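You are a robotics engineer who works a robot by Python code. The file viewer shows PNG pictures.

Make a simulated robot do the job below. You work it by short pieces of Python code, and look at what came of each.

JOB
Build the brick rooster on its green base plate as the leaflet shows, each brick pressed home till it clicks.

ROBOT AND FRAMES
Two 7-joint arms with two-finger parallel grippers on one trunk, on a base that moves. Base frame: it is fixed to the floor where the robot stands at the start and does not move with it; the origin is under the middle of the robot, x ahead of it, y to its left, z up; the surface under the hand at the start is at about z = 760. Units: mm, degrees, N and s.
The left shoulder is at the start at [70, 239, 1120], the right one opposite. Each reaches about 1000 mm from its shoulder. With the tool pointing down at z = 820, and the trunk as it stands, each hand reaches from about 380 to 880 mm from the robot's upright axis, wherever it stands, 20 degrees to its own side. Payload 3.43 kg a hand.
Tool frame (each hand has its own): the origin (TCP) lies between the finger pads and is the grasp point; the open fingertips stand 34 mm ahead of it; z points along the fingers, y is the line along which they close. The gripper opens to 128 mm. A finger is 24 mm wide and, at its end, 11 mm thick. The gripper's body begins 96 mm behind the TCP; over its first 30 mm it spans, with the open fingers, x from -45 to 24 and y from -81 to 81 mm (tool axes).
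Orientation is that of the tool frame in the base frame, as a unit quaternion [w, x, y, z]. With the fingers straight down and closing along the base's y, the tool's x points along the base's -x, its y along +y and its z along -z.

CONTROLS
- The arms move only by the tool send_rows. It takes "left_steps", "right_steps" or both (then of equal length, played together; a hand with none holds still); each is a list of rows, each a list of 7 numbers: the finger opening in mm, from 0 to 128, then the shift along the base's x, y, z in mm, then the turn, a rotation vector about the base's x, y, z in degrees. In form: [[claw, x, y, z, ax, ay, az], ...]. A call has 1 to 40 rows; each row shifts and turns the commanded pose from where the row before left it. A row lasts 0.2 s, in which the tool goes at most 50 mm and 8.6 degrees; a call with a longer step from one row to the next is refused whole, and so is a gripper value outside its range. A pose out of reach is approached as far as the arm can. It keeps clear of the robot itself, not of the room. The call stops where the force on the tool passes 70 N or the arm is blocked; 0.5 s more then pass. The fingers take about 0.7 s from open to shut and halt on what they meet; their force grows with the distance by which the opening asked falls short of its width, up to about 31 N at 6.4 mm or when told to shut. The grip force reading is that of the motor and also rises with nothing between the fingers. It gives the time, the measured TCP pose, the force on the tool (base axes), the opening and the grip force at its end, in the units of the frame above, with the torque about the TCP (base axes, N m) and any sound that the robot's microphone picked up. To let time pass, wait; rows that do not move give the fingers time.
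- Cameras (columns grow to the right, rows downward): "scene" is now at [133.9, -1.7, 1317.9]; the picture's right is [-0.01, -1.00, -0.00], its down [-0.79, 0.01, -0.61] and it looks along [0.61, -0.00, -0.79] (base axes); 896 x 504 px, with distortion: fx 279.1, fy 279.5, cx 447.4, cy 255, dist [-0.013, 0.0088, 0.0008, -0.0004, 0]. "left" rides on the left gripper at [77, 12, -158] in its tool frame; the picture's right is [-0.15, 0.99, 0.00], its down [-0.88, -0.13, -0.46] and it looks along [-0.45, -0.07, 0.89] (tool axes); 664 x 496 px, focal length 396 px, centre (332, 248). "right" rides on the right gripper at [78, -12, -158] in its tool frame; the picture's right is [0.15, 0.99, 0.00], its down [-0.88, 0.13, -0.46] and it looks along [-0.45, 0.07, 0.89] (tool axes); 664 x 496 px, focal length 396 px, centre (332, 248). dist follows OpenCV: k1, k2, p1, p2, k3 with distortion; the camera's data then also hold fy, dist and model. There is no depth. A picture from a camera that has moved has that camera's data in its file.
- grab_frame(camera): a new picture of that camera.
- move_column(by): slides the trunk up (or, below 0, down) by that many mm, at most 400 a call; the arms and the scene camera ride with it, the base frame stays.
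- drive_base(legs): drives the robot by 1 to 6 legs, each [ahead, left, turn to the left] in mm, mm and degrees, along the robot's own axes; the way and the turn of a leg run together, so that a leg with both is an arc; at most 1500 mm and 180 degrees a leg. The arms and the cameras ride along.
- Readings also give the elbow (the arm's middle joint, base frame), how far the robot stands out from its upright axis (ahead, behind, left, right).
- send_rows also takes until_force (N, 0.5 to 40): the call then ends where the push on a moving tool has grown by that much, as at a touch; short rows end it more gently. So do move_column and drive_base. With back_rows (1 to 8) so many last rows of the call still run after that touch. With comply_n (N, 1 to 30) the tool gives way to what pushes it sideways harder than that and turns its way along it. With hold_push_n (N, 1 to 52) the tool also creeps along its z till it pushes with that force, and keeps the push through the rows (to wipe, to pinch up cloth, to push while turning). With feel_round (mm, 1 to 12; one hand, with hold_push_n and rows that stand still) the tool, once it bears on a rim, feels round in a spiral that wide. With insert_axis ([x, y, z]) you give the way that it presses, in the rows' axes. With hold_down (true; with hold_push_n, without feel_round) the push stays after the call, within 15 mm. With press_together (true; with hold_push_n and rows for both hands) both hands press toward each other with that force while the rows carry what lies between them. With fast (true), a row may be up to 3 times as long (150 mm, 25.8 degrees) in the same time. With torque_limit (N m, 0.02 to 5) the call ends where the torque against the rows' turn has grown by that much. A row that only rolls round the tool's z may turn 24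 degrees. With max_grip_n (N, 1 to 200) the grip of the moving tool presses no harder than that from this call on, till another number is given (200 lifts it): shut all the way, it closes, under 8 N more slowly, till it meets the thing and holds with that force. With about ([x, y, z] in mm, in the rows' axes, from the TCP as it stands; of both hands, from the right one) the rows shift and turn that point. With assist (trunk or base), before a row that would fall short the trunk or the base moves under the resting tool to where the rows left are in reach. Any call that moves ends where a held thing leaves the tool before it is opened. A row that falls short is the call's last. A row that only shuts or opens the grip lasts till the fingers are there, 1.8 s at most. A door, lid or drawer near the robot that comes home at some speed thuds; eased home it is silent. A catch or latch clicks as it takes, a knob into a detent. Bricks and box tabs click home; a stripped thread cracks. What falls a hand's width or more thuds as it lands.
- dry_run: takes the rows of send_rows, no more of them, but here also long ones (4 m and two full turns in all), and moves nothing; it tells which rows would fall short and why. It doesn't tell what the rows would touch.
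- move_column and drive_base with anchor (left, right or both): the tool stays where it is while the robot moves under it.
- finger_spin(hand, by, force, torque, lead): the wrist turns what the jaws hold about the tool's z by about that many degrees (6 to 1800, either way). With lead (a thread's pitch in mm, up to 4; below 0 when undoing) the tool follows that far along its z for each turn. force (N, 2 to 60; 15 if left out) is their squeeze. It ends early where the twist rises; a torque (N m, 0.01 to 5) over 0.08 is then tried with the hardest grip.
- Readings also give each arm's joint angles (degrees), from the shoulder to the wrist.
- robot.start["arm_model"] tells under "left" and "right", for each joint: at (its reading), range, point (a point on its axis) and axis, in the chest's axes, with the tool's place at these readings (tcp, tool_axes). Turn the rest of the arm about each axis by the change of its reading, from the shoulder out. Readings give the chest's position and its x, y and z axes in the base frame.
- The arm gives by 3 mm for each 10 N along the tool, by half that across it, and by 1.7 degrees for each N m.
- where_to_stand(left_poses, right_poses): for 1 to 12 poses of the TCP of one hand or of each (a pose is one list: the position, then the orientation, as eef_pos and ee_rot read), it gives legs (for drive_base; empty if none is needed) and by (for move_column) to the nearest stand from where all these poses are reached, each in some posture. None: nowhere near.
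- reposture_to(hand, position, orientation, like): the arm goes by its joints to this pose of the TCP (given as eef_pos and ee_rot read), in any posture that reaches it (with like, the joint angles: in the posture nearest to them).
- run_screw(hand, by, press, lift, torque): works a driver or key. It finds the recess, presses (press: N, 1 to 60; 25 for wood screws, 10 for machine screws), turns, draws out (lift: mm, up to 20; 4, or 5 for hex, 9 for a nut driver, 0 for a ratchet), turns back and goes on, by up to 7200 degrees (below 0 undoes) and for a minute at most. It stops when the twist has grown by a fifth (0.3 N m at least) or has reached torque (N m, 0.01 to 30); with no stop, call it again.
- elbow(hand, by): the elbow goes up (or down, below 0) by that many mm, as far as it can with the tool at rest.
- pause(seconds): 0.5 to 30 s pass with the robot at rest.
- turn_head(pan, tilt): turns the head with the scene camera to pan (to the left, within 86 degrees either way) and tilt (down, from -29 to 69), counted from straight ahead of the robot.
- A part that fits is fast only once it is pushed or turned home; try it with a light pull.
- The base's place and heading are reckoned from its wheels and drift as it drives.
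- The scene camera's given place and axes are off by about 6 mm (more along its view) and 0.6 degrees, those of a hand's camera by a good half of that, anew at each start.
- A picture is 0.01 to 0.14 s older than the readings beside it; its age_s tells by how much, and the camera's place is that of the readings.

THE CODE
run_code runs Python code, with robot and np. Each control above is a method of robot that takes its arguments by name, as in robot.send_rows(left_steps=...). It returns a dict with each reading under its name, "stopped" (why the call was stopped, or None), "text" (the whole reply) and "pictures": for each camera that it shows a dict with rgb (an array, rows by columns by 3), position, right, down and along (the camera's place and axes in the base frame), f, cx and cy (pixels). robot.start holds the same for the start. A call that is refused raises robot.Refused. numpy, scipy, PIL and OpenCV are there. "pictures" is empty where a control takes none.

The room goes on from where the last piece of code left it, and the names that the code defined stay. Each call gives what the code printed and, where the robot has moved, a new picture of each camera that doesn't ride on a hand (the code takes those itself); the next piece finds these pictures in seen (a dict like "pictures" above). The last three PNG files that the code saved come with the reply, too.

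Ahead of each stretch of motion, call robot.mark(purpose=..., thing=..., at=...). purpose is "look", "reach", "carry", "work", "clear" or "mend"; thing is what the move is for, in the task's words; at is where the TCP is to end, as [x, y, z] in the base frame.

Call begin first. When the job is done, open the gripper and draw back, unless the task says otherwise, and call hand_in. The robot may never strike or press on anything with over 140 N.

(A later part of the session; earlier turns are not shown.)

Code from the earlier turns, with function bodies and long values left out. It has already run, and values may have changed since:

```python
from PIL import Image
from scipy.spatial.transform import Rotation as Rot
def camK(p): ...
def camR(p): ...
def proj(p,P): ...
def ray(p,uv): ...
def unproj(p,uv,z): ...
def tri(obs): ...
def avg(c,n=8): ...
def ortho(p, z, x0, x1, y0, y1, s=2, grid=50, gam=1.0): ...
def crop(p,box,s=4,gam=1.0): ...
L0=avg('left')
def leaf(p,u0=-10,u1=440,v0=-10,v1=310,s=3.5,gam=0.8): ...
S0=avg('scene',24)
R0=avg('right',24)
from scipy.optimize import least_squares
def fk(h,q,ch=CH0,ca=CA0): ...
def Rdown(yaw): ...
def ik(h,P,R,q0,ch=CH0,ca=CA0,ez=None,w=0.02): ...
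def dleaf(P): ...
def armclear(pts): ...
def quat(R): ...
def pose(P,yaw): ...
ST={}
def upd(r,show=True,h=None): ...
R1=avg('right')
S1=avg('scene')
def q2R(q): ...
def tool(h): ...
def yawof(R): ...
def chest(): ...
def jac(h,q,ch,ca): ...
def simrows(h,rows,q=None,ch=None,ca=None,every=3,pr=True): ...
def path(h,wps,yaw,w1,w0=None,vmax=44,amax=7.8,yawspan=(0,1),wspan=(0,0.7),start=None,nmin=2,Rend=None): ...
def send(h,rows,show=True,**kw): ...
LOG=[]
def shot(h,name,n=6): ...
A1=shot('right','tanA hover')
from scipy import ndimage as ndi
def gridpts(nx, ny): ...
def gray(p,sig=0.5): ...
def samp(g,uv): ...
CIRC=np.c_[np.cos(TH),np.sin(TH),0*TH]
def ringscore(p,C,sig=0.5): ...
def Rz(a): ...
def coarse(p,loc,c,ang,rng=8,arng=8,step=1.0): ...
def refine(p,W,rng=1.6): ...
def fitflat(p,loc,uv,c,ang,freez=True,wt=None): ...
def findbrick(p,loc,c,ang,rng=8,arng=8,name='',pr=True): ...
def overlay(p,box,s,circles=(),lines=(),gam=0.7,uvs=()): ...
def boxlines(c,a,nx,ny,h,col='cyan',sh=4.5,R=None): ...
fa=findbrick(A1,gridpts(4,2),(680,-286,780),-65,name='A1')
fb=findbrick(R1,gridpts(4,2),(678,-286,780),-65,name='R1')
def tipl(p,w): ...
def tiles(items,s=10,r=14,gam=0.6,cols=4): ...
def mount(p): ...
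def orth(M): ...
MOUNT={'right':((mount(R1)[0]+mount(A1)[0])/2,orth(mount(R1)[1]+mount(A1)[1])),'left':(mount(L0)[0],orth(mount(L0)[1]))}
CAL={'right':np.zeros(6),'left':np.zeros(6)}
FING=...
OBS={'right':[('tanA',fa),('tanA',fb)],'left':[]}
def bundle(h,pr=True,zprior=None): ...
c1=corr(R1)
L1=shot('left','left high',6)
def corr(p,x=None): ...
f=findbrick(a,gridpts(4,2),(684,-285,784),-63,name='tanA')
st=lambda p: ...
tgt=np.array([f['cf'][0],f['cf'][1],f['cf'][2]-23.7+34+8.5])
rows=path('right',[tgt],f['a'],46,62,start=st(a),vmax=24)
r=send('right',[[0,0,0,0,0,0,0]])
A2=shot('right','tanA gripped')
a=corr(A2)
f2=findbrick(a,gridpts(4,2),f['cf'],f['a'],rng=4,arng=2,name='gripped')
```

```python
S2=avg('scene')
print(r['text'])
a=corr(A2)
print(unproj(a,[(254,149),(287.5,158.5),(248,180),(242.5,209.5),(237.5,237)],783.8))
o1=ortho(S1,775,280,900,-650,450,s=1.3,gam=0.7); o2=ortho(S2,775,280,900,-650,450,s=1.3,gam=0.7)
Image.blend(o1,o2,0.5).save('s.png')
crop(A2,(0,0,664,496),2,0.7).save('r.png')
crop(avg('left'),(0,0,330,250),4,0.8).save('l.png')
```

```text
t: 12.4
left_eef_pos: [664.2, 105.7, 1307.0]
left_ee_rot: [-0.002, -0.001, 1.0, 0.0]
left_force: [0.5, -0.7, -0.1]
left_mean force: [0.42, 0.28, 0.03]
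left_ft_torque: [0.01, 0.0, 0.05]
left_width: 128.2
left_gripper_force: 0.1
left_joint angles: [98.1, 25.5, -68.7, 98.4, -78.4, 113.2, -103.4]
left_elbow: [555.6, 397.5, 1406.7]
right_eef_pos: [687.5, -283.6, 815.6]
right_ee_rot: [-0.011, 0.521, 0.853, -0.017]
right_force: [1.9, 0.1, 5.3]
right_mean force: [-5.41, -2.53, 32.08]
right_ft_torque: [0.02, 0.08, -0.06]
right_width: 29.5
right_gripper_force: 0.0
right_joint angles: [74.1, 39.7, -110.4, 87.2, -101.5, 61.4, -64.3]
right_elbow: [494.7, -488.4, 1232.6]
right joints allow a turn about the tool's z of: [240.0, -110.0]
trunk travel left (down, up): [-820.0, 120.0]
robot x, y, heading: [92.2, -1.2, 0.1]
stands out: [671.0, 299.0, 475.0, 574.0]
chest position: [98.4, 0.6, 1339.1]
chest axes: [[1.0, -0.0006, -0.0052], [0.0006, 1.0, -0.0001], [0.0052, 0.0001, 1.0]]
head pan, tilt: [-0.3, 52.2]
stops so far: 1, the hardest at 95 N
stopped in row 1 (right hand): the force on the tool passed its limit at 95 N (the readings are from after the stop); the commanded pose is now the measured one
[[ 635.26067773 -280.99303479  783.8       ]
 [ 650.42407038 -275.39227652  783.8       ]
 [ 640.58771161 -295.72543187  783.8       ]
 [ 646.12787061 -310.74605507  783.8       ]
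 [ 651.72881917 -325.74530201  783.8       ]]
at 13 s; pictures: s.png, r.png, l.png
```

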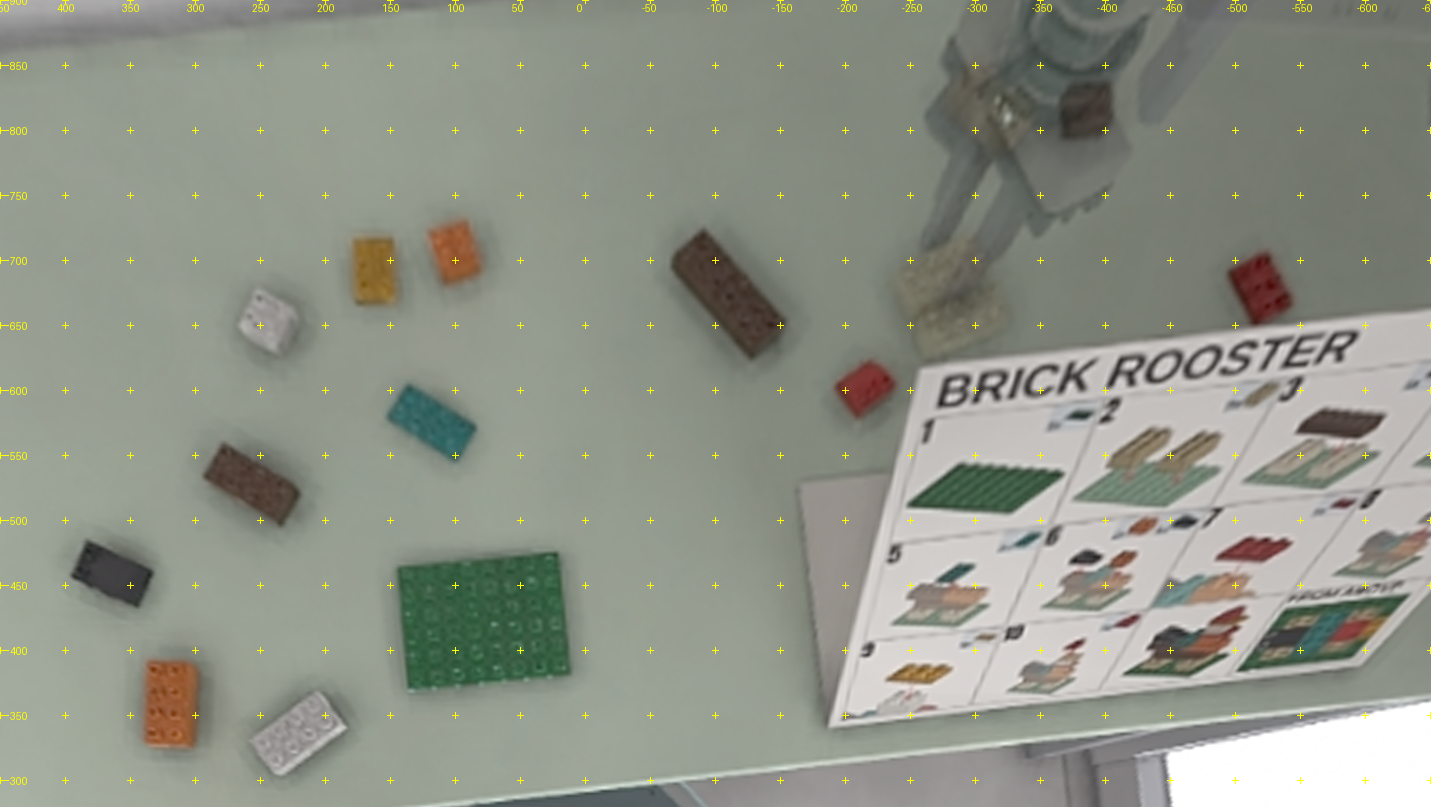

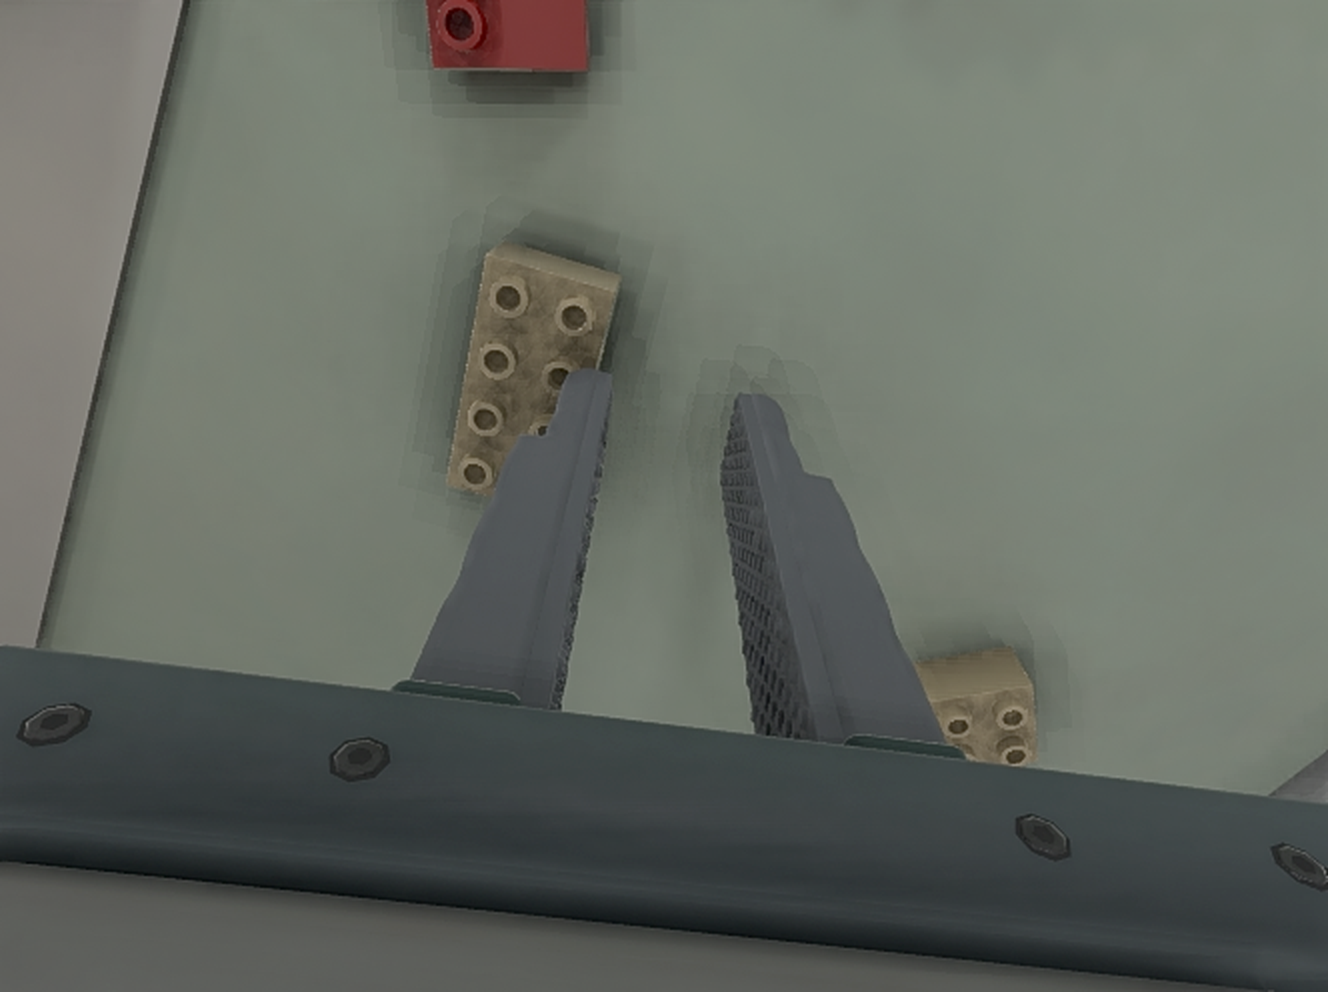

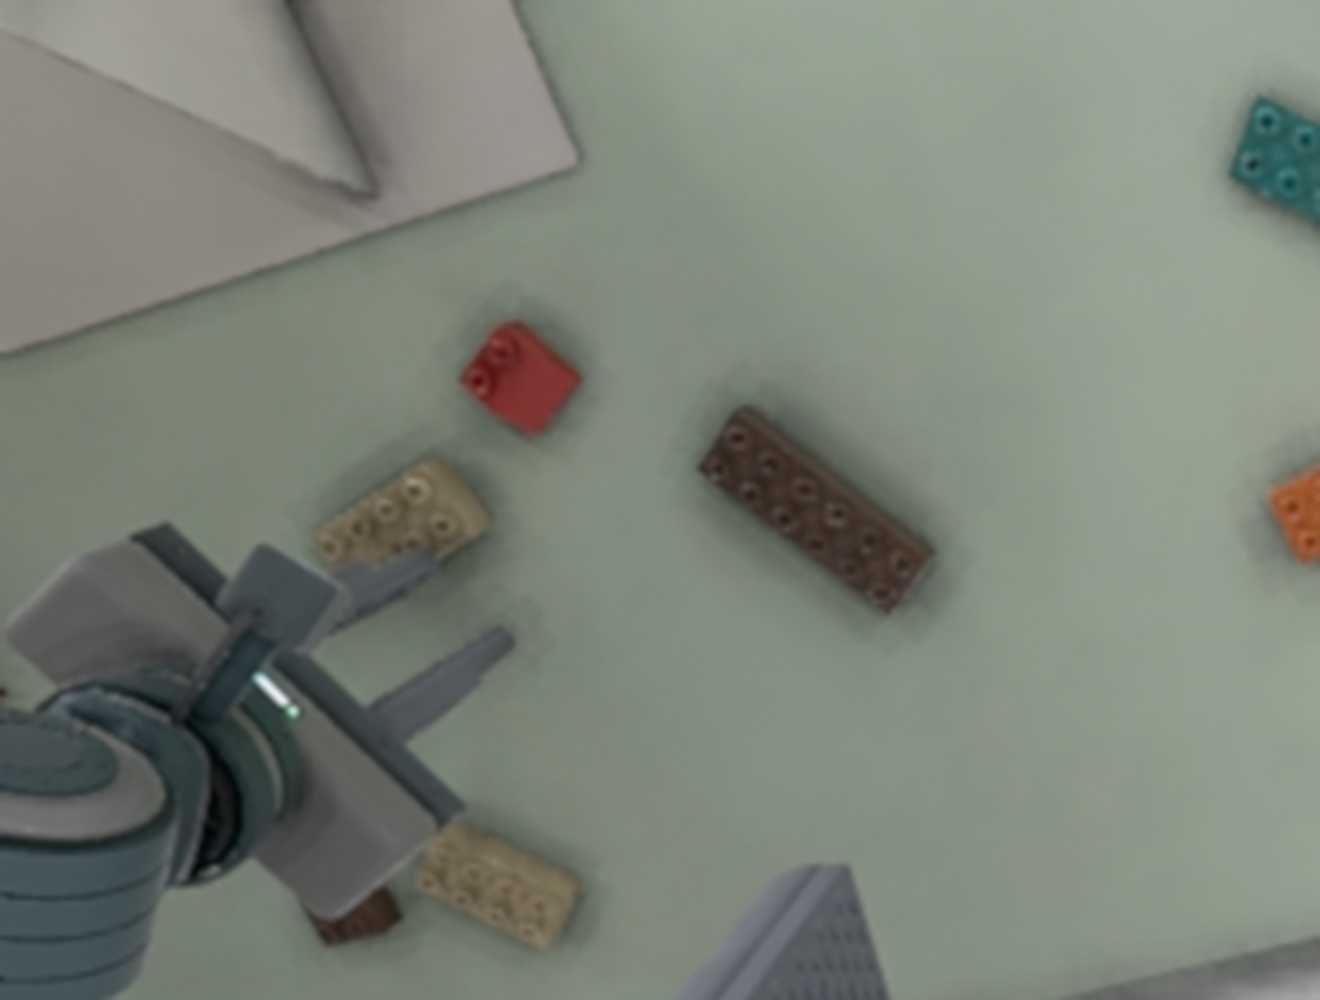

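```python
robot.mark(purpose='mend',thing='first tan brick (lies 36 mm off where it was seen)',at=[651,-301,835])
up=[[29.5,0,0,8,0,0,0]]
p0,Rr=tool('right')
rows=up+path('right',[(675,-290,836),(651,-301,836)],-69.6,56,32,start=(p0+[0,0,8],Rr),vmax=20)
r=send('right',rows)
A3=shot('right','tanA hover 2'); a=corr(A3)
f=findbrick(a,gridpts(4,2),(651,-301,784),-69.6,name='tanA')
def intool(a,f,key='cf'): return (a['Rt'].T@(f[key]-a['tcp'])).round(2), round(float((f['a']-yawof(a['Rt'])+90)%180-90),2)
print(intool(a,f))
overlay(a,(200,80,470,290),5,circles=[(f['loc']@Rz(f['a']).T+f['cf'],'lime')],lines=boxlines(f['cf'],f['a'],4,2,19.2)+tipl(a,ST['right_width']+1.4)).save('r.png')
```

```text
{'t': 14.5, 'stopped': None, 'right_eef_pos': [648.3, -304.0, 835.4], 'right_ee_rot': [0.002, 0.573, 0.819, 0.002], 'right_force': [0.5, 0.5, 0.2], 'right_ft_torque': [0.01, 0.0, -0.02], 'right_width': 55.8, 'right_gripper_force': 0.1, 'right_joint angles': [74.6, 46.9, -110.3, 98.5, -107.7, 60.7, -51.9], 'right_elbow': [459.8, -531.0, 1244.1]} {"right joints allow a turn about the tool's z of": [230.0, -120.0], 'stops so far': '1, the hardest at 95 N'}
tanA score 1.38 min 1.31 free z [ 649.24 -302.71  782.94] ang -70.11 rms 0.06 | fixed z [ 649.04 -302.39  784.  ] ang -70.10 rms 0.14
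(array([ 1.45,  1.83, 52.65]), -0.17)
at 15 s; pictures: scene, r.png
```

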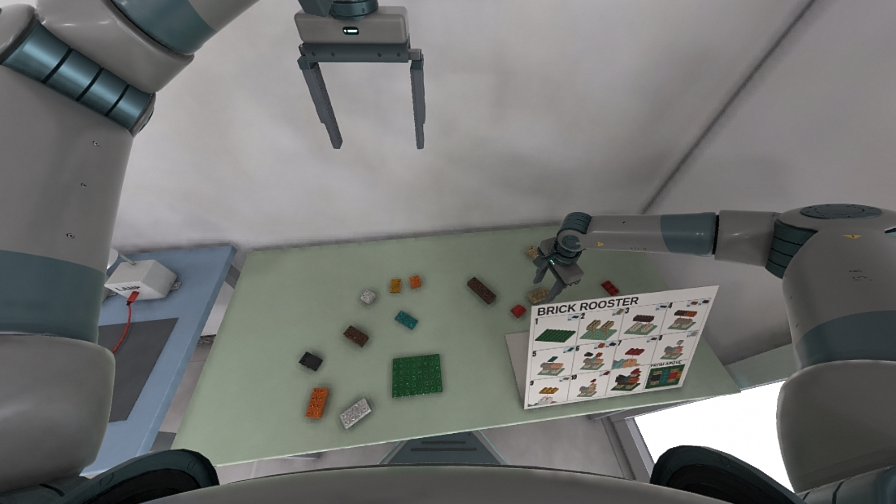

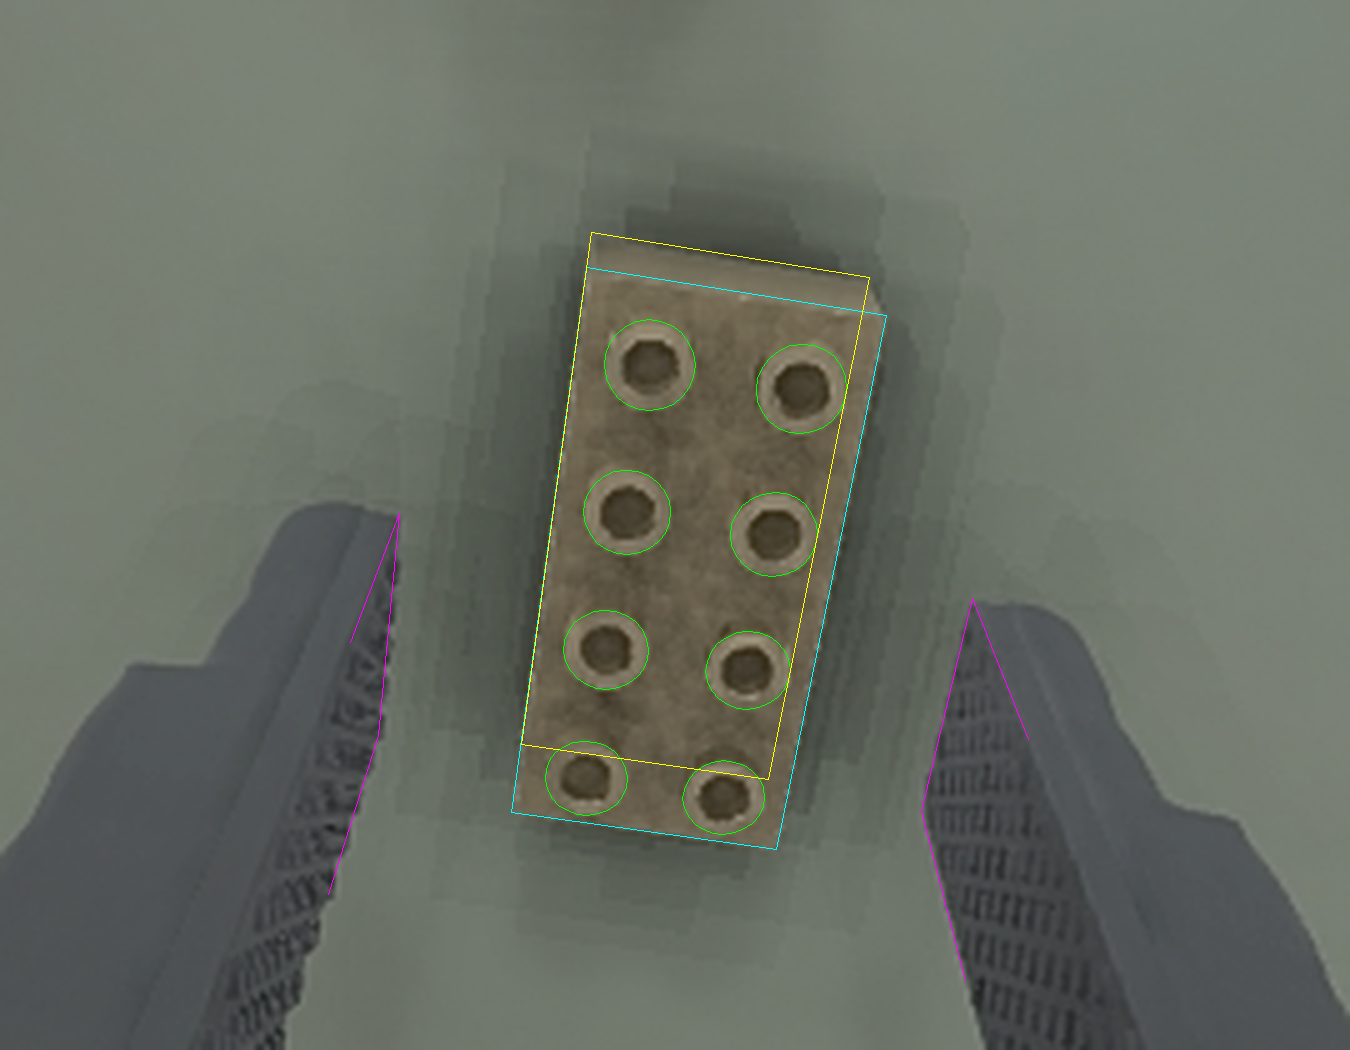

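```python
def descend_grip(h,a,f,H,tip,yaw,w0,w1,off=(0,0),thing='',purpose='reach',close=True,centre=None):
    """H: stud top above the brick's bottom; tip: finger tips above its bottom"""
    c=f['cf'] if centre is None else centre
    tgt=c+Rdown(yaw)@np.array([off[0],off[1],0])+[0,0,-H+34+tip]
    robot.mark(purpose=purpose,thing=thing,at=tgt.round().tolist())
    rows=path(h,[tgt],yaw,w1,w0,start=st(a),vmax=12,yawspan=(0,.6))
    r=send(h,rows,until_force=6)
    if r['stopped']: print('STOPPED, not closing'); return None
    b=corr(shot(h,thing+' down',2))
    g=findbrick(b,f['loc'],f['cf'],f['a'],rng=3,arng=2,name='before closing')
    print(intool(b,g))
    if np.median(g['sc'])<0.5*np.median(f['sc']) or np.linalg.norm(g['cf'][:2]-f['cf'][:2])>3.5: print('BRICK NOT THERE, not closing'); return None
    if close:
        r=send(h,[[0,0,0,0,0,0,0]])
        b=corr(shot(h,thing+' gripped',4))
        g=findbrick(b,f['loc'],g['cf'],g['a'],rng=3,arng=2,name='gripped'); print(intool(b,g))
    return b,g
res=descend_grip('right',a,f,23.7,8.5,f['a'],56,48,thing='first tan brick')
if res:
    b,g=res
    overlay(b,(200,80,470,290),5,circles=[(g['loc']@Rz(g['a']).T+g['cf'],'lime')],lines=boxlines(g['cf'],g['a'],4,2,19.2)+tipl(b,ST['right_width']+1.4)).save('r.png')
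pl=findbrick(S1,gridpts(6,8),(422,77,771),5,rng=6,arng=2,name='plate scene')
```

```text
{'t': 16.6, 'stopped': None, 'right_eef_pos': [649.1, -301.8, 800.8], 'right_ee_rot': [0.002, 0.573, 0.82, 0.002], 'right_force': [-0.6, -1.5, 0.1], 'right_ft_torque': [-0.03, 0.0, 0.0], 'right_width': 47.8, 'right_gripper_force': 0.1, 'right_joint angles': [71.3, 44.9, -110.4, 94.3, -108.8, 58.1, -52.9], 'right_elbow': [467.1, -520.8, 1226.2]} {"right joints allow a turn about the tool's z of": [230.0, -120.0], 'stops so far': '1, the hardest at 95 N'}
before closing score 1.39 min 1.36 free z [ 649.29 -301.92  783.33] ang -70.14 rms 0.08 | fixed z [ 649.37 -302.06  782.94] ang -70.14 rms 0.10
(array([ 0.65,  0.23, 17.53]), -0.25)
{'t': 17.6, 'stopped': None, 'right_eef_pos': [649.1, -301.7, 800.6], 'right_ee_rot': [0.001, 0.573, 0.82, 0.002], 'right_force': [-1.0, -0.1, 1.2], 'right_ft_torque': [-0.01, -0.05, 0.01], 'right_width': 30.7, 'right_gripper_force': 31.1, 'right_joint angles': [71.3, 44.9, -110.4, 94.2, -108.6, 58.0, -53.1], 'right_elbow': [467.1, -520.8, 1226.2]} {'left_mean force': [0.0, 0.1, -0.05], 'right_mean force': [0.19, 0.06, 0.23], "right joints allow a turn about the tool's z of": [230.0, -120.0], 'stops so far': '1, the hardest at 95 N'}
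gripped score 1.27 min 1.36 free z [ 649.08 -302.32  783.53] ang -69.42 rms 0.21 | fixed z [ 649.12 -302.39  783.33] ang -69.42 rms 0.21
(array([ 0.21, -0.1 , 17.11]), 0.46)
plate scene score 0.07 min 0.06 free z [416.18  79.31 773.16] ang 5.64 rms 0.39 | fixed z [416.7   79.52 771.  ] ang 5.65 rms 0.39
at 18 s; pictures: scene, r.png
```

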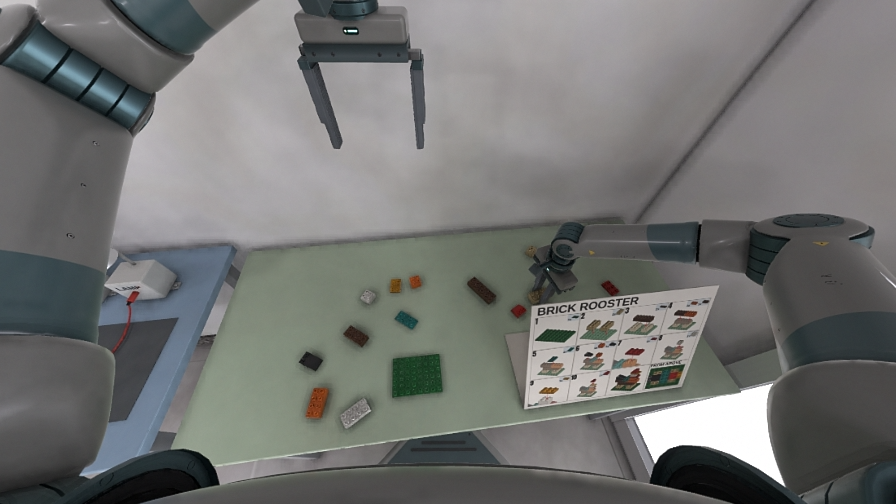

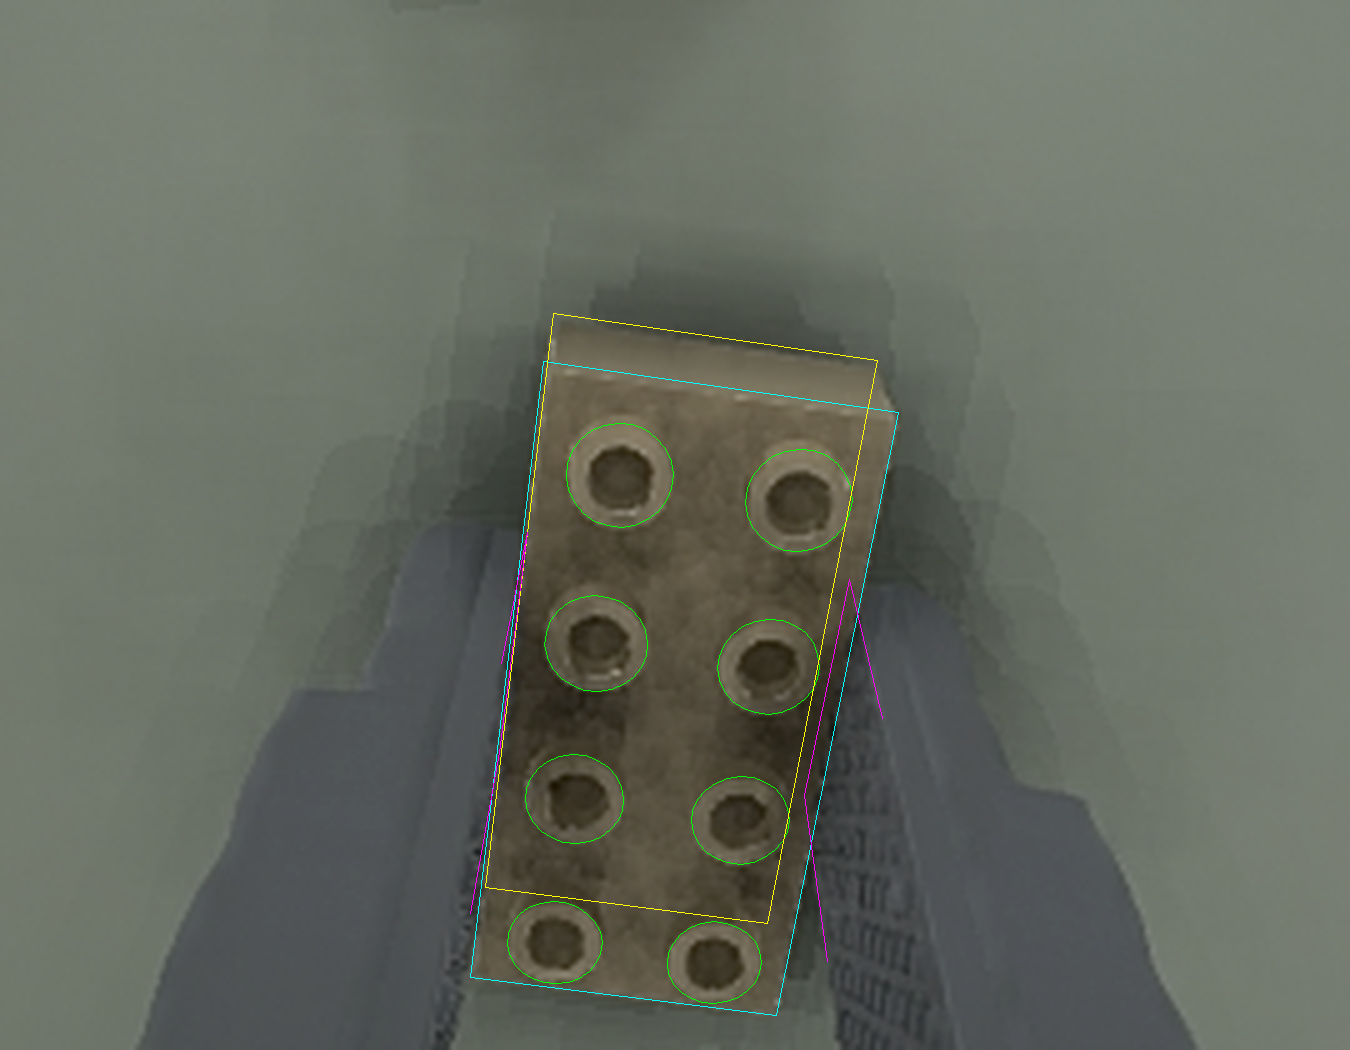

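```python
p0,_=tool('right')
rows=path('right',[p0+[0,4,40],(635,-130,880),(515,50,875),(418,103,845),(415,105,827)],5.3,0,yawspan=(0.08,0.9))
q,mc=simrows('right',rows,every=4); print(mc,len(rows)); print(robot.dry_run(right_steps=rows)['text'])
if mc>105:
    robot.mark(purpose='carry',thing='first tan brick',at=[415,105,807])
    r=send('right',rows)
    P1=shot('right','plate hover 1'); a=corr(P1)
    crop(a,(130,30,550,340),3.6,0.65).save('r.png')
```

```text
0 [ 646. -301.  821.] [  73   46 -110   96 -108   60  -53] elb [ 464. -526. 1235.] clr 119
4 [ 639. -202.  877.] [  78   38 -110  104 -107   66  -56] elb [ 507. -480. 1256.] clr 165
8 [605. -64. 882.] [  78   22 -110  105 -108   69  -62] elb [ 558. -374. 1246.] clr 169
12 [514.  45. 878.] [  77    8 -112  109 -112   72  -65] elb [ 575. -269. 1229.] clr 171
16 [411. 102. 844.] [  71   -4 -117  111 -118   74  -63] elb [ 559. -184. 1186.] clr 154
17 [409. 103. 831.] [  70   -4 -118  109 -119   73  -63] elb [ 555. -183. 1177.] clr 145
119.17850203402712 18
every row is in reach
{'t': 22.0, 'stopped': None, 'right_eef_pos': [415.4, 106.2, 828.6], 'right_ee_rot': [0.001, -0.044, 0.999, -0.001], 'right_force': [1.0, 0.3, 0.2], 'right_ft_torque': [0.0, 0.04, 0.0], 'right_width': 30.7, 'right_gripper_force': 31.1, 'right_joint angles': [69.5, -4.3, -118.2, 108.1, -119.1, 73.4, -63.1], 'right_elbow': [553.0, -178.8, 1177.7]} {"right joints allow a turn about the tool's z of": [280.0, -120.0], 'stops so far': '1, the hardest at 95 N'}
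at 22 s; pictures: scene, r.png
```

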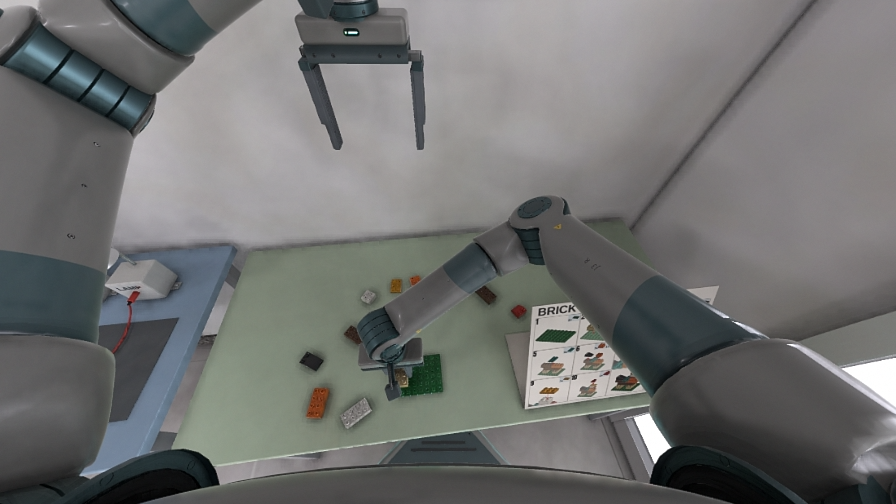

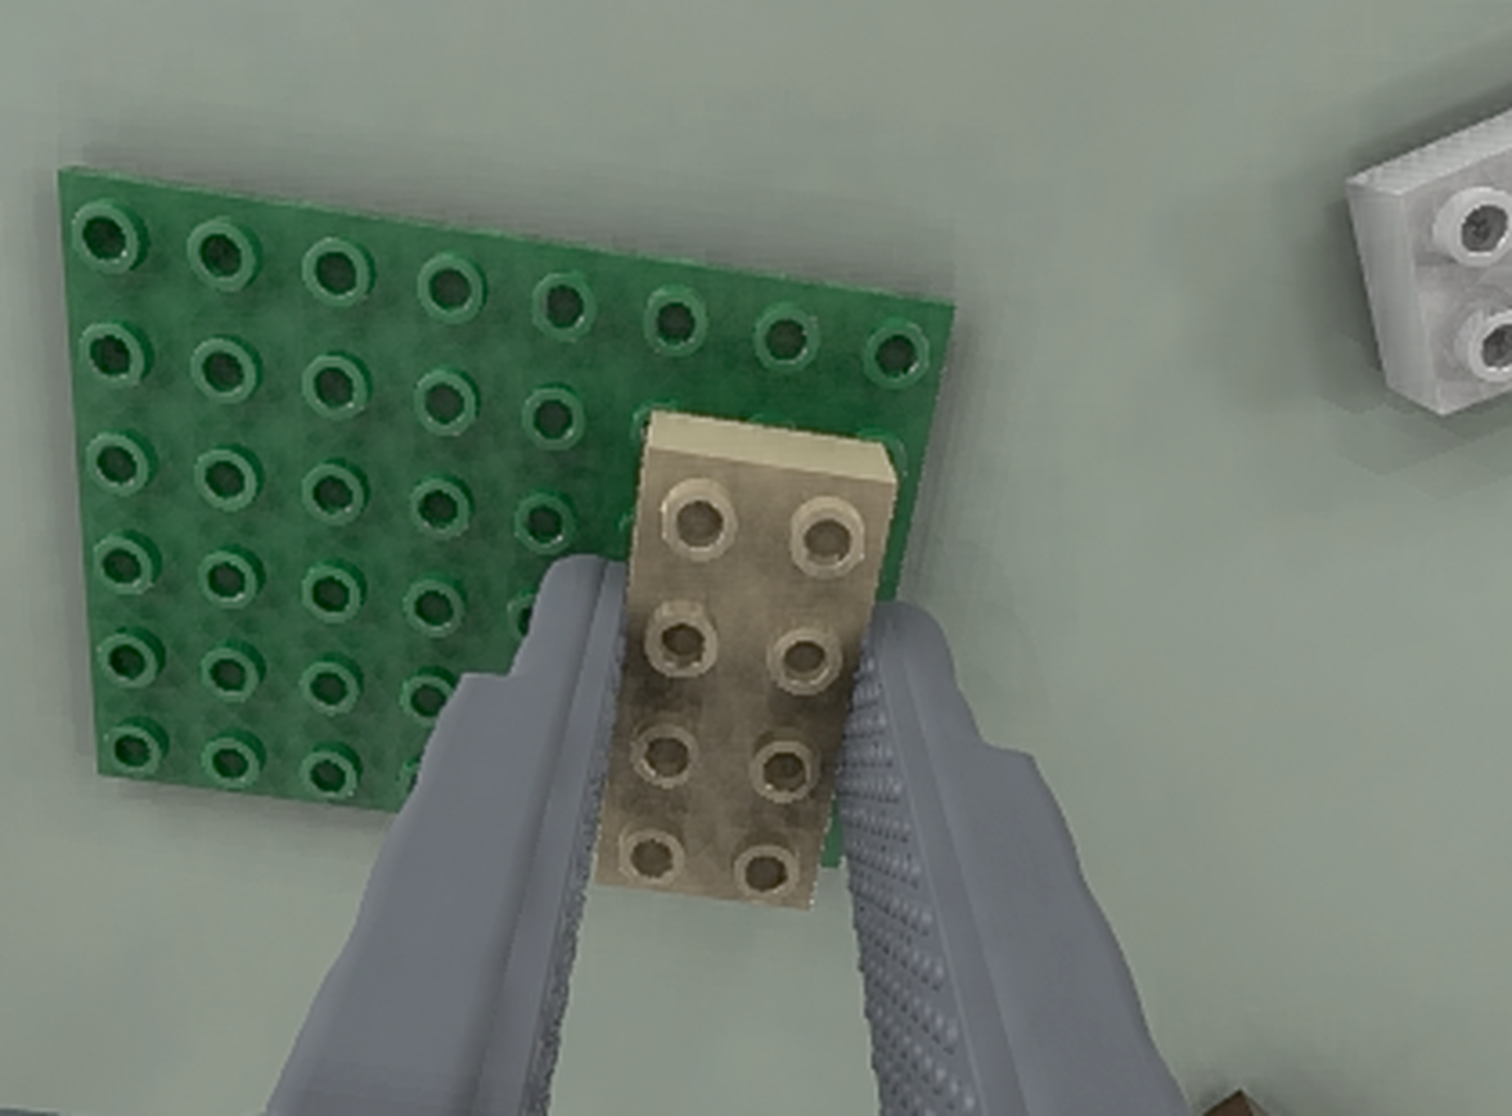

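```python
# model in plate frame: origin = centre of the plate's stud tops; x = rows away from robot, y = +left
PARTS={'plate':(0,8,0,6,-6.4,6.4),'tanA':(1,2,1,4,0,19.2),'tanB':(5,2,1,4,0,19.2),'b6':(1,6,2,2,19.2,19.2),'or4':(4,4,2,2,38.4,19.2),'b4':(0,4,2,2,38.4,19.2),
 'teal':(3,2,1,4,57.6,6.4),'black':(0,3,2,2,57.6,19.2),'or2':(5,2,2,2,57.6,19.2),'redp':(5,3,2,2,76.8,6.4),'white':(5,2,2,2,83.2,19.2),'yellow':(5,3,2,2,102.4,6.4),'reds':(5,2,2,2,108.8,19.2)}
STUDCOLS={'black':[0],'reds':[6]}
def pcentre(n):
    c,nc,r,nr,z,hh=PARTS[n]; return np.array([(r+(nr-1)/2-2.5)*16,-(c+(nc-1)/2-3.5)*16,z+hh])
def pstuds(n):
    c,nc,r,nr,z,hh=PARTS[n]
    return np.array([[(j-2.5)*16,-(i-3.5)*16,z+hh] for i in STUDCOLS.get(n,range(c,c+nc)) for j in range(r,r+nr)])
def pbox(n,studs=True):
    c,nc,r,nr,z,hh=PARTS[n]; m=pcentre(n)
    return np.array([m[0]-nr*8,m[1]-nc*8,z-4.5]),np.array([m[0]+nr*8,m[1]+nc*8,z+hh-(1.0 if studs else 4.5)])
def hits(o,P,lo,hi,R,t):
    o=(o-t)@R; P=(P-t)@R; d=P-o; d[np.abs(d)<1e-9]=1e-9
    t1=(lo-o)/d; t2=(hi-o)/d
    tn=np.minimum(t1,t2).max(-1); tf=np.maximum(t1,t2).min(-1)
    return (tn<tf)&(tn<1)&(tf>0)
def handboxes(a):
    w=a['width']/2+.7; B=[]
    for s in(-1,1):
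        for (t,z0,z1,xx) in ((11,-10,34,12.5),(19,-100,8,13)):
            ys=sorted([s*w,s*(w+t)]); B.append((np.array([-xx,ys[0],z0]),np.array([xx,ys[1],z1]),a['Rt'],a['tcp']))
    B.append((np.array([-45,-81,-130]),np.array([25,81,-96]),a['Rt'],a['tcp']))
    return B
def visible(a,W,boxes,r=5.2):
    P=(W[:,None,:]+r*CIRC[::2]); ok=np.ones(len(W),bool)
    for b in boxes: ok&=~hits(a['position'],P,*b).any(1)
    uv=proj(a,P); ok&=((uv>2)&(uv<[661,493])).all((1,2))
    return ok
BUILT=['plate']; PL=[np.array([418,73,770.9]),5.3]
def pnp6(a,loc,uv,c,ang):
    f=lambda x:(proj(a,Rot.from_rotvec(np.radians([x[3],x[4],0])).apply(loc@Rz(x[5]).T)+x[:3])-uv).ravel()
    s=least_squares(f,[*c,0,0,ang],loss='soft_l1',f_scale=.3); return s.x
def fitbuild(a,extra=(),rng=6,arng=4,only=None,pr=True):
    c,ang=PL
    for it in range(2):
        boxes=handboxes(a)+list(extra)+[(*pbox(n),Rz(ang),c) for n in BUILT[1:]]
        loc=np.concatenate([pstuds(n) for n in (only or BUILT)]); 
        ok=visible(a,loc@Rz(ang).T+c,boxes); loc=loc[ok]
        g=findbrick(a,loc,c,ang,rng=rng if it==0 else 1,arng=arng if it==0 else 0,name='build(%d)'%len(loc),pr=False)
        c,ang=g['cf'],g['a']
    res=np.linalg.norm(proj(a,loc@Rz(ang).T+c)-g['uv'],axis=1); k=(res<max(0.5,2.5*np.median(res)))&(g['sc']>0.3*np.median(g['sc']))
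    c,ang,e=fitflat(a,loc[k],g['uv'][k],c,ang)
    g.update(cf=c,a=ang,loc=loc[k],uv=g['uv'][k],sc=g['sc'][k],rms=e)
    x=pnp6(a,g['loc'],g['uv'],c,ang); g['x6']=x
    if pr: print('build: n',k.sum(),'of',len(k),'c',c.round(2),'ang %.2f rms %.2f score %.2f'%(ang,e,np.median(g['sc'])),'6dof',x.round(2))
    return g
def fitheld(a,name,hl,rel,pr=True):
    """hl: centre of the part's stud plane in the tool frame; rel: plate-frame yaw minus tool yaw"""
    loc=pstuds(name)-pcentre(name); c=a['tcp']+a['Rt']@np.array(hl); ang=yawof(a['Rt'])+rel
    g=findbrick(a,loc,c,ang,rng=3,arng=2,name='held',pr=False)
    x=pnp6(a,loc,g['uv'],g['cf'],g['a']) if len(loc)>3 else None; g['x6']=x
    res=np.sqrt(np.mean((proj(a,loc@Rz(g['a']).T+g['cf'])-g['uv'])**2))
    if pr: print('held in tool',(a['Rt'].T@(g['cf']-a['tcp'])).round(2),'rel %.2f'%((g['a']-yawof(a['Rt'])+180)%360-180),'rms %.2f score %.2f'%(res,np.median(g['sc'])),'6dof',None if x is None else x.round(2))
    lo,hi=pbox(name); g['box']=(lo-pcentre(name),hi-pcentre(name),Rz(g['a']),g['cf'])
    return g
def showfit(a,gb,gh=None,name=None,box=(150,40,520,330),s=4,fn='r.png'):
    circ=[(gb['loc']@Rz(gb['a']).T+gb['cf'],'red')]; lines=[]
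    lines+=boxlines(gb['cf'],gb['a'],6,8,6.4,col='white')[:1]
    if gh is not None:
        circ.append((gh['loc']@Rz(gh['a']).T+gh['cf'],'lime')); P=PARTS[name]
        lines+=boxlines(gh['cf'],gh['a'],P[3],P[1],P[5])
    overlay(a,box,s,circles=circ,lines=lines,gam=0.65).save(fn)
gh=fitheld(a,'tanA',(0.2,-0.1,17.1),0.4)
gb=fitbuild(a,[gh['box']])
def delta(name,gh,gb): return gb['cf']+Rz(gb['a'])@pcentre(name)-gh['cf'], (gb['a']-gh['a']+180)%360-180
print(delta('tanA',gh,gb)); showfit(a,gb,gh,'tanA',box=(130,40,450,310),s=4.5)
```

```text
held in tool [ 0.54 -0.16 16.62] rel 0.52 rms 0.28 score 1.46 6dof [ 4.1527e+02  1.0511e+02  8.0971e+02 -5.3000e-01 -1.4700e+00  5.4700e+00]
build: n 26 of 26 c [418.76  66.83 769.58] ang 5.68 rms 0.13 score 1.55 6dof [ 4.1874e+02  6.6820e+01  7.6979e+02  4.2000e-01 -2.8000e-01  5.7300e+00]
(array([  0.88048098,  -6.2852178 , -22.30939959]), np.float64(0.13396615102894316))
at 22 s; pictures: r.png
```

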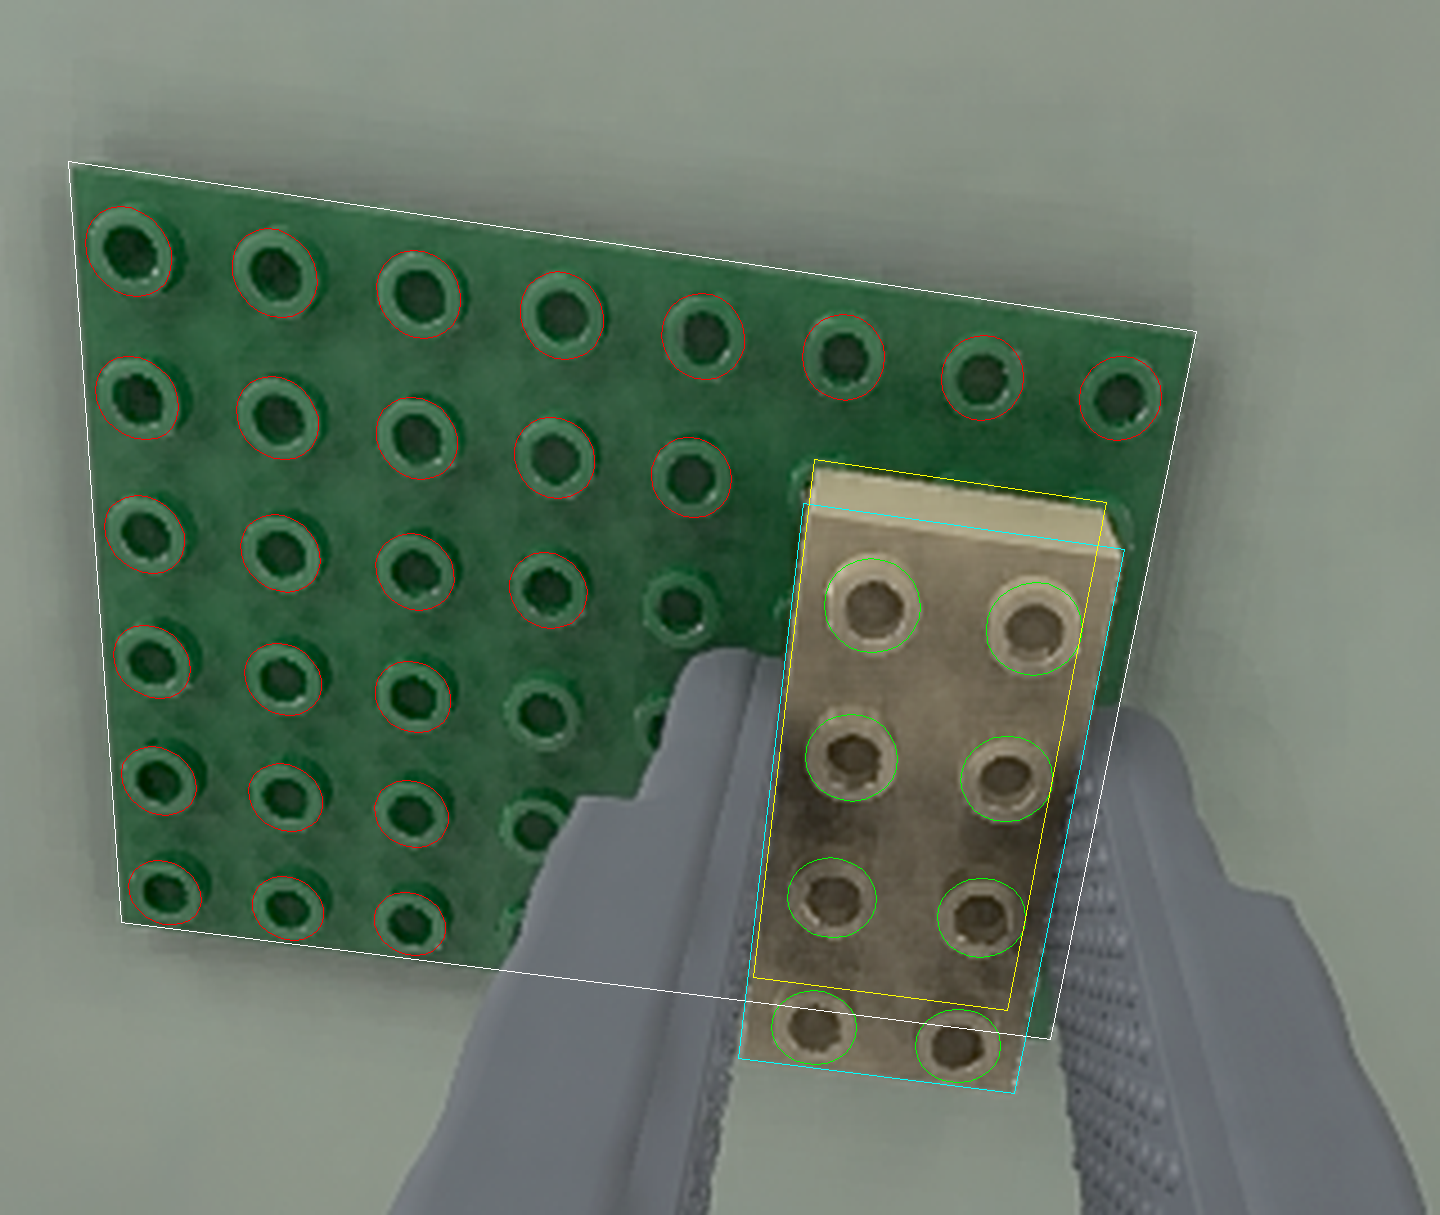

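```python
TH2=np.linspace(0,2*np.pi,36,endpoint=False); C2=np.c_[np.cos(TH2),np.sin(TH2),0*TH2]
RR=np.arange(1.6,4.45,0.1)
refine0=refine
def refine(p,W,rng=1.6):
    uv0,sc=refine0(p,W,rng); out=[]
    if 'lin' not in p: p['lin']=ndi.gaussian_filter(p['rgb'].astype(float).mean(2),0.6)
    g=p['lin']
    for w,u in zip(W,uv0):
        c=unproj(p,[u],w[2])[0]
        for it in range(2):
            uv=proj(p,c+RR[None,:,None]*C2[:,None,:])
            prof=samp(g,uv); d=ndi.gaussian_filter1d(np.gradient(prof,axis=1),1.5,axis=1)
            d=d*np.exp(-((RR-3.0)/1.3)**2)
            m=d.max(1,keepdims=True); wt=np.clip(d-0.6*m,0,None); r=(wt*RR).sum(1)/np.maximum(wt.sum(1),1e-9)
            k=np.clip(m[:,0]/max(np.median(m),1e-6),0,1)
            A=np.c_[C2[:,:2],np.ones(36)]; ww=k.copy()+1e-6
            for j in range(5):
                x=np.linalg.lstsq(A*ww[:,None],r*ww,rcond=None)[0]; ww=(k+1e-6)/np.sqrt(1+((r-A@x)/0.15)**2)
            c=c+[x[0],x[1],0]
        out.append(proj(p,c))
    return np.array(out),sc
gh=fitheld(a,'tanA',(0.2,-0.1,17.1),0.4); gb=fitbuild(a,[gh['box']]); print(delta('tanA',gh,gb))
for p_,c_,an in((A1,(684,-285,784),-63),(A3,(649,-302,784),-70),(LOG[-2],(649,-302,784),-70)):
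    q_=corr(p_); f_=findbrick(q_,gridpts(4,2),c_,an,rng=3,arng=2); print(pnp6(q_,f_['loc'],f_['uv'],f_['cf'],f_['a']).round(2),intool(q_,f_))
```

```text
held in tool [-0.18  0.02 17.77] rel 0.42 rms 0.18 score 1.46 6dof [ 4.1579e+02  1.0530e+02  8.0902e+02 -6.9000e-01 -1.0100e+00  5.3400e+00]
build: n 26 of 26 c [418.86  66.85 769.51] ang 5.65 rms 0.09 score 1.55 6dof [ 4.1886e+02  6.6830e+01  7.6960e+02  2.5000e-01 -2.6000e-01  5.6800e+00]
(array([  0.29434497,  -6.50684718, -21.24109553]), np.float64(0.20702604985518747))
 score 1.37 min 1.40 free z [ 684.58 -286.02  783.41] ang -62.70 rms 0.07 | fixed z [ 684.46 -285.86  784.  ] ang -62.70 rms 0.09
[ 6.8460e+02 -2.8604e+02  7.8332e+02 -4.0000e-02 -9.0000e-02 -6.2700e+01] (array([-2.77,  3.13, 78.22]), 2.34)
 score 1.40 min 1.31 free z [ 649.44 -303.    782.16] ang -70.21 rms 0.08 | fixed z [ 649.09 -302.43  784.  ] ang -70.18 rms 0.23
[ 6.4941e+02 -3.0295e+02  7.8234e+02  1.5000e-01  1.0000e-01 -7.0200e+01] (array([ 1.11,  1.91, 53.44]), -0.25)
 score 1.38 min 1.36 free z [ 649.35 -302.69  782.86] ang -69.45 rms 0.17 | fixed z [ 649.1  -302.25  784.  ] ang -69.44 rms 0.26
[ 6.4963e+02 -3.0315e+02  7.8157e+02 -1.1600e+00 -4.3000e-01 -6.9520e+01] (array([-0.23,  0.03, 17.78]), 0.43)
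at 22 s; pictures: none, as the robot has not moved
```

```python
def shiftrows(w,d,da=0,n=None,rot=(0,0),lead=True):
    d=np.array(d,float); n=n or max(2,int(np.ceil(np.linalg.norm(d)/7)))
    fz=np.ones(n)/n; fx=fz.copy()
    if lead and n>1: fx=np.r_[np.ones(n-1)/(n-1),0]
    return [[w,round(d[0]*fx[i],3),round(d[1]*fx[i],3),round(d[2]*fz[i],3),round(rot[0]*fx[i],3),round(rot[1]*fx[i],3),round(da*fx[i],3)] for i in range(n)]
PL[:]=[gb['cf'],gb['a']]
d,da=delta('tanA',gh,gb)
r=send('right',shiftrows(0,d+[0,0,7],da))
P2=shot('right','plate hover 1b'); a=corr(P2)
gh=fitheld(a,'tanA',(0,0,17.7),0.4); gb=fitbuild(a,[gh['box']],rng=2,arng=0); print(delta('tanA',gh,gb)); showfit(a,gb,gh,'tanA',box=(130,40,450,310),s=4.5)
```

```text
{'t': 23.1, 'stopped': None, 'right_eef_pos': [415.9, 97.6, 813.8], 'right_ee_rot': [0.001, -0.049, 0.999, -0.001], 'right_force': [0.2, 0.1, -0.2], 'right_ft_torque': [0.02, -0.02, -0.01], 'right_width': 30.7, 'right_gripper_force': 30.4, 'right_joint angles': [68.6, -3.5, -119.4, 107.5, -120.5, 72.3, -64.0], 'right_elbow': [552.5, -183.7, 1169.9]} {"right joints allow a turn about the tool's z of": [280.0, -120.0], 'stops so far': '1, the hardest at 95 N'}
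held in tool [-0.19  0.02 17.79] rel 0.44 rms 0.18 score 1.45 6dof [ 4.1602e+02  9.8120e+01  7.9526e+02 -5.4000e-01 -1.0900e+00  5.9000e+00]
build: n 26 of 26 c [418.58  67.58 769.76] ang 5.69 rms 0.11 score 1.53 6dof [ 4.1856e+02  6.7570e+01  7.6993e+02  3.3000e-01 -2.1000e-01  5.7400e+00]
(array([-0.20329664,  1.41664672, -7.30188216]), np.float64(-0.29118618419121844))
at 23 s; pictures: scene, r.png
```

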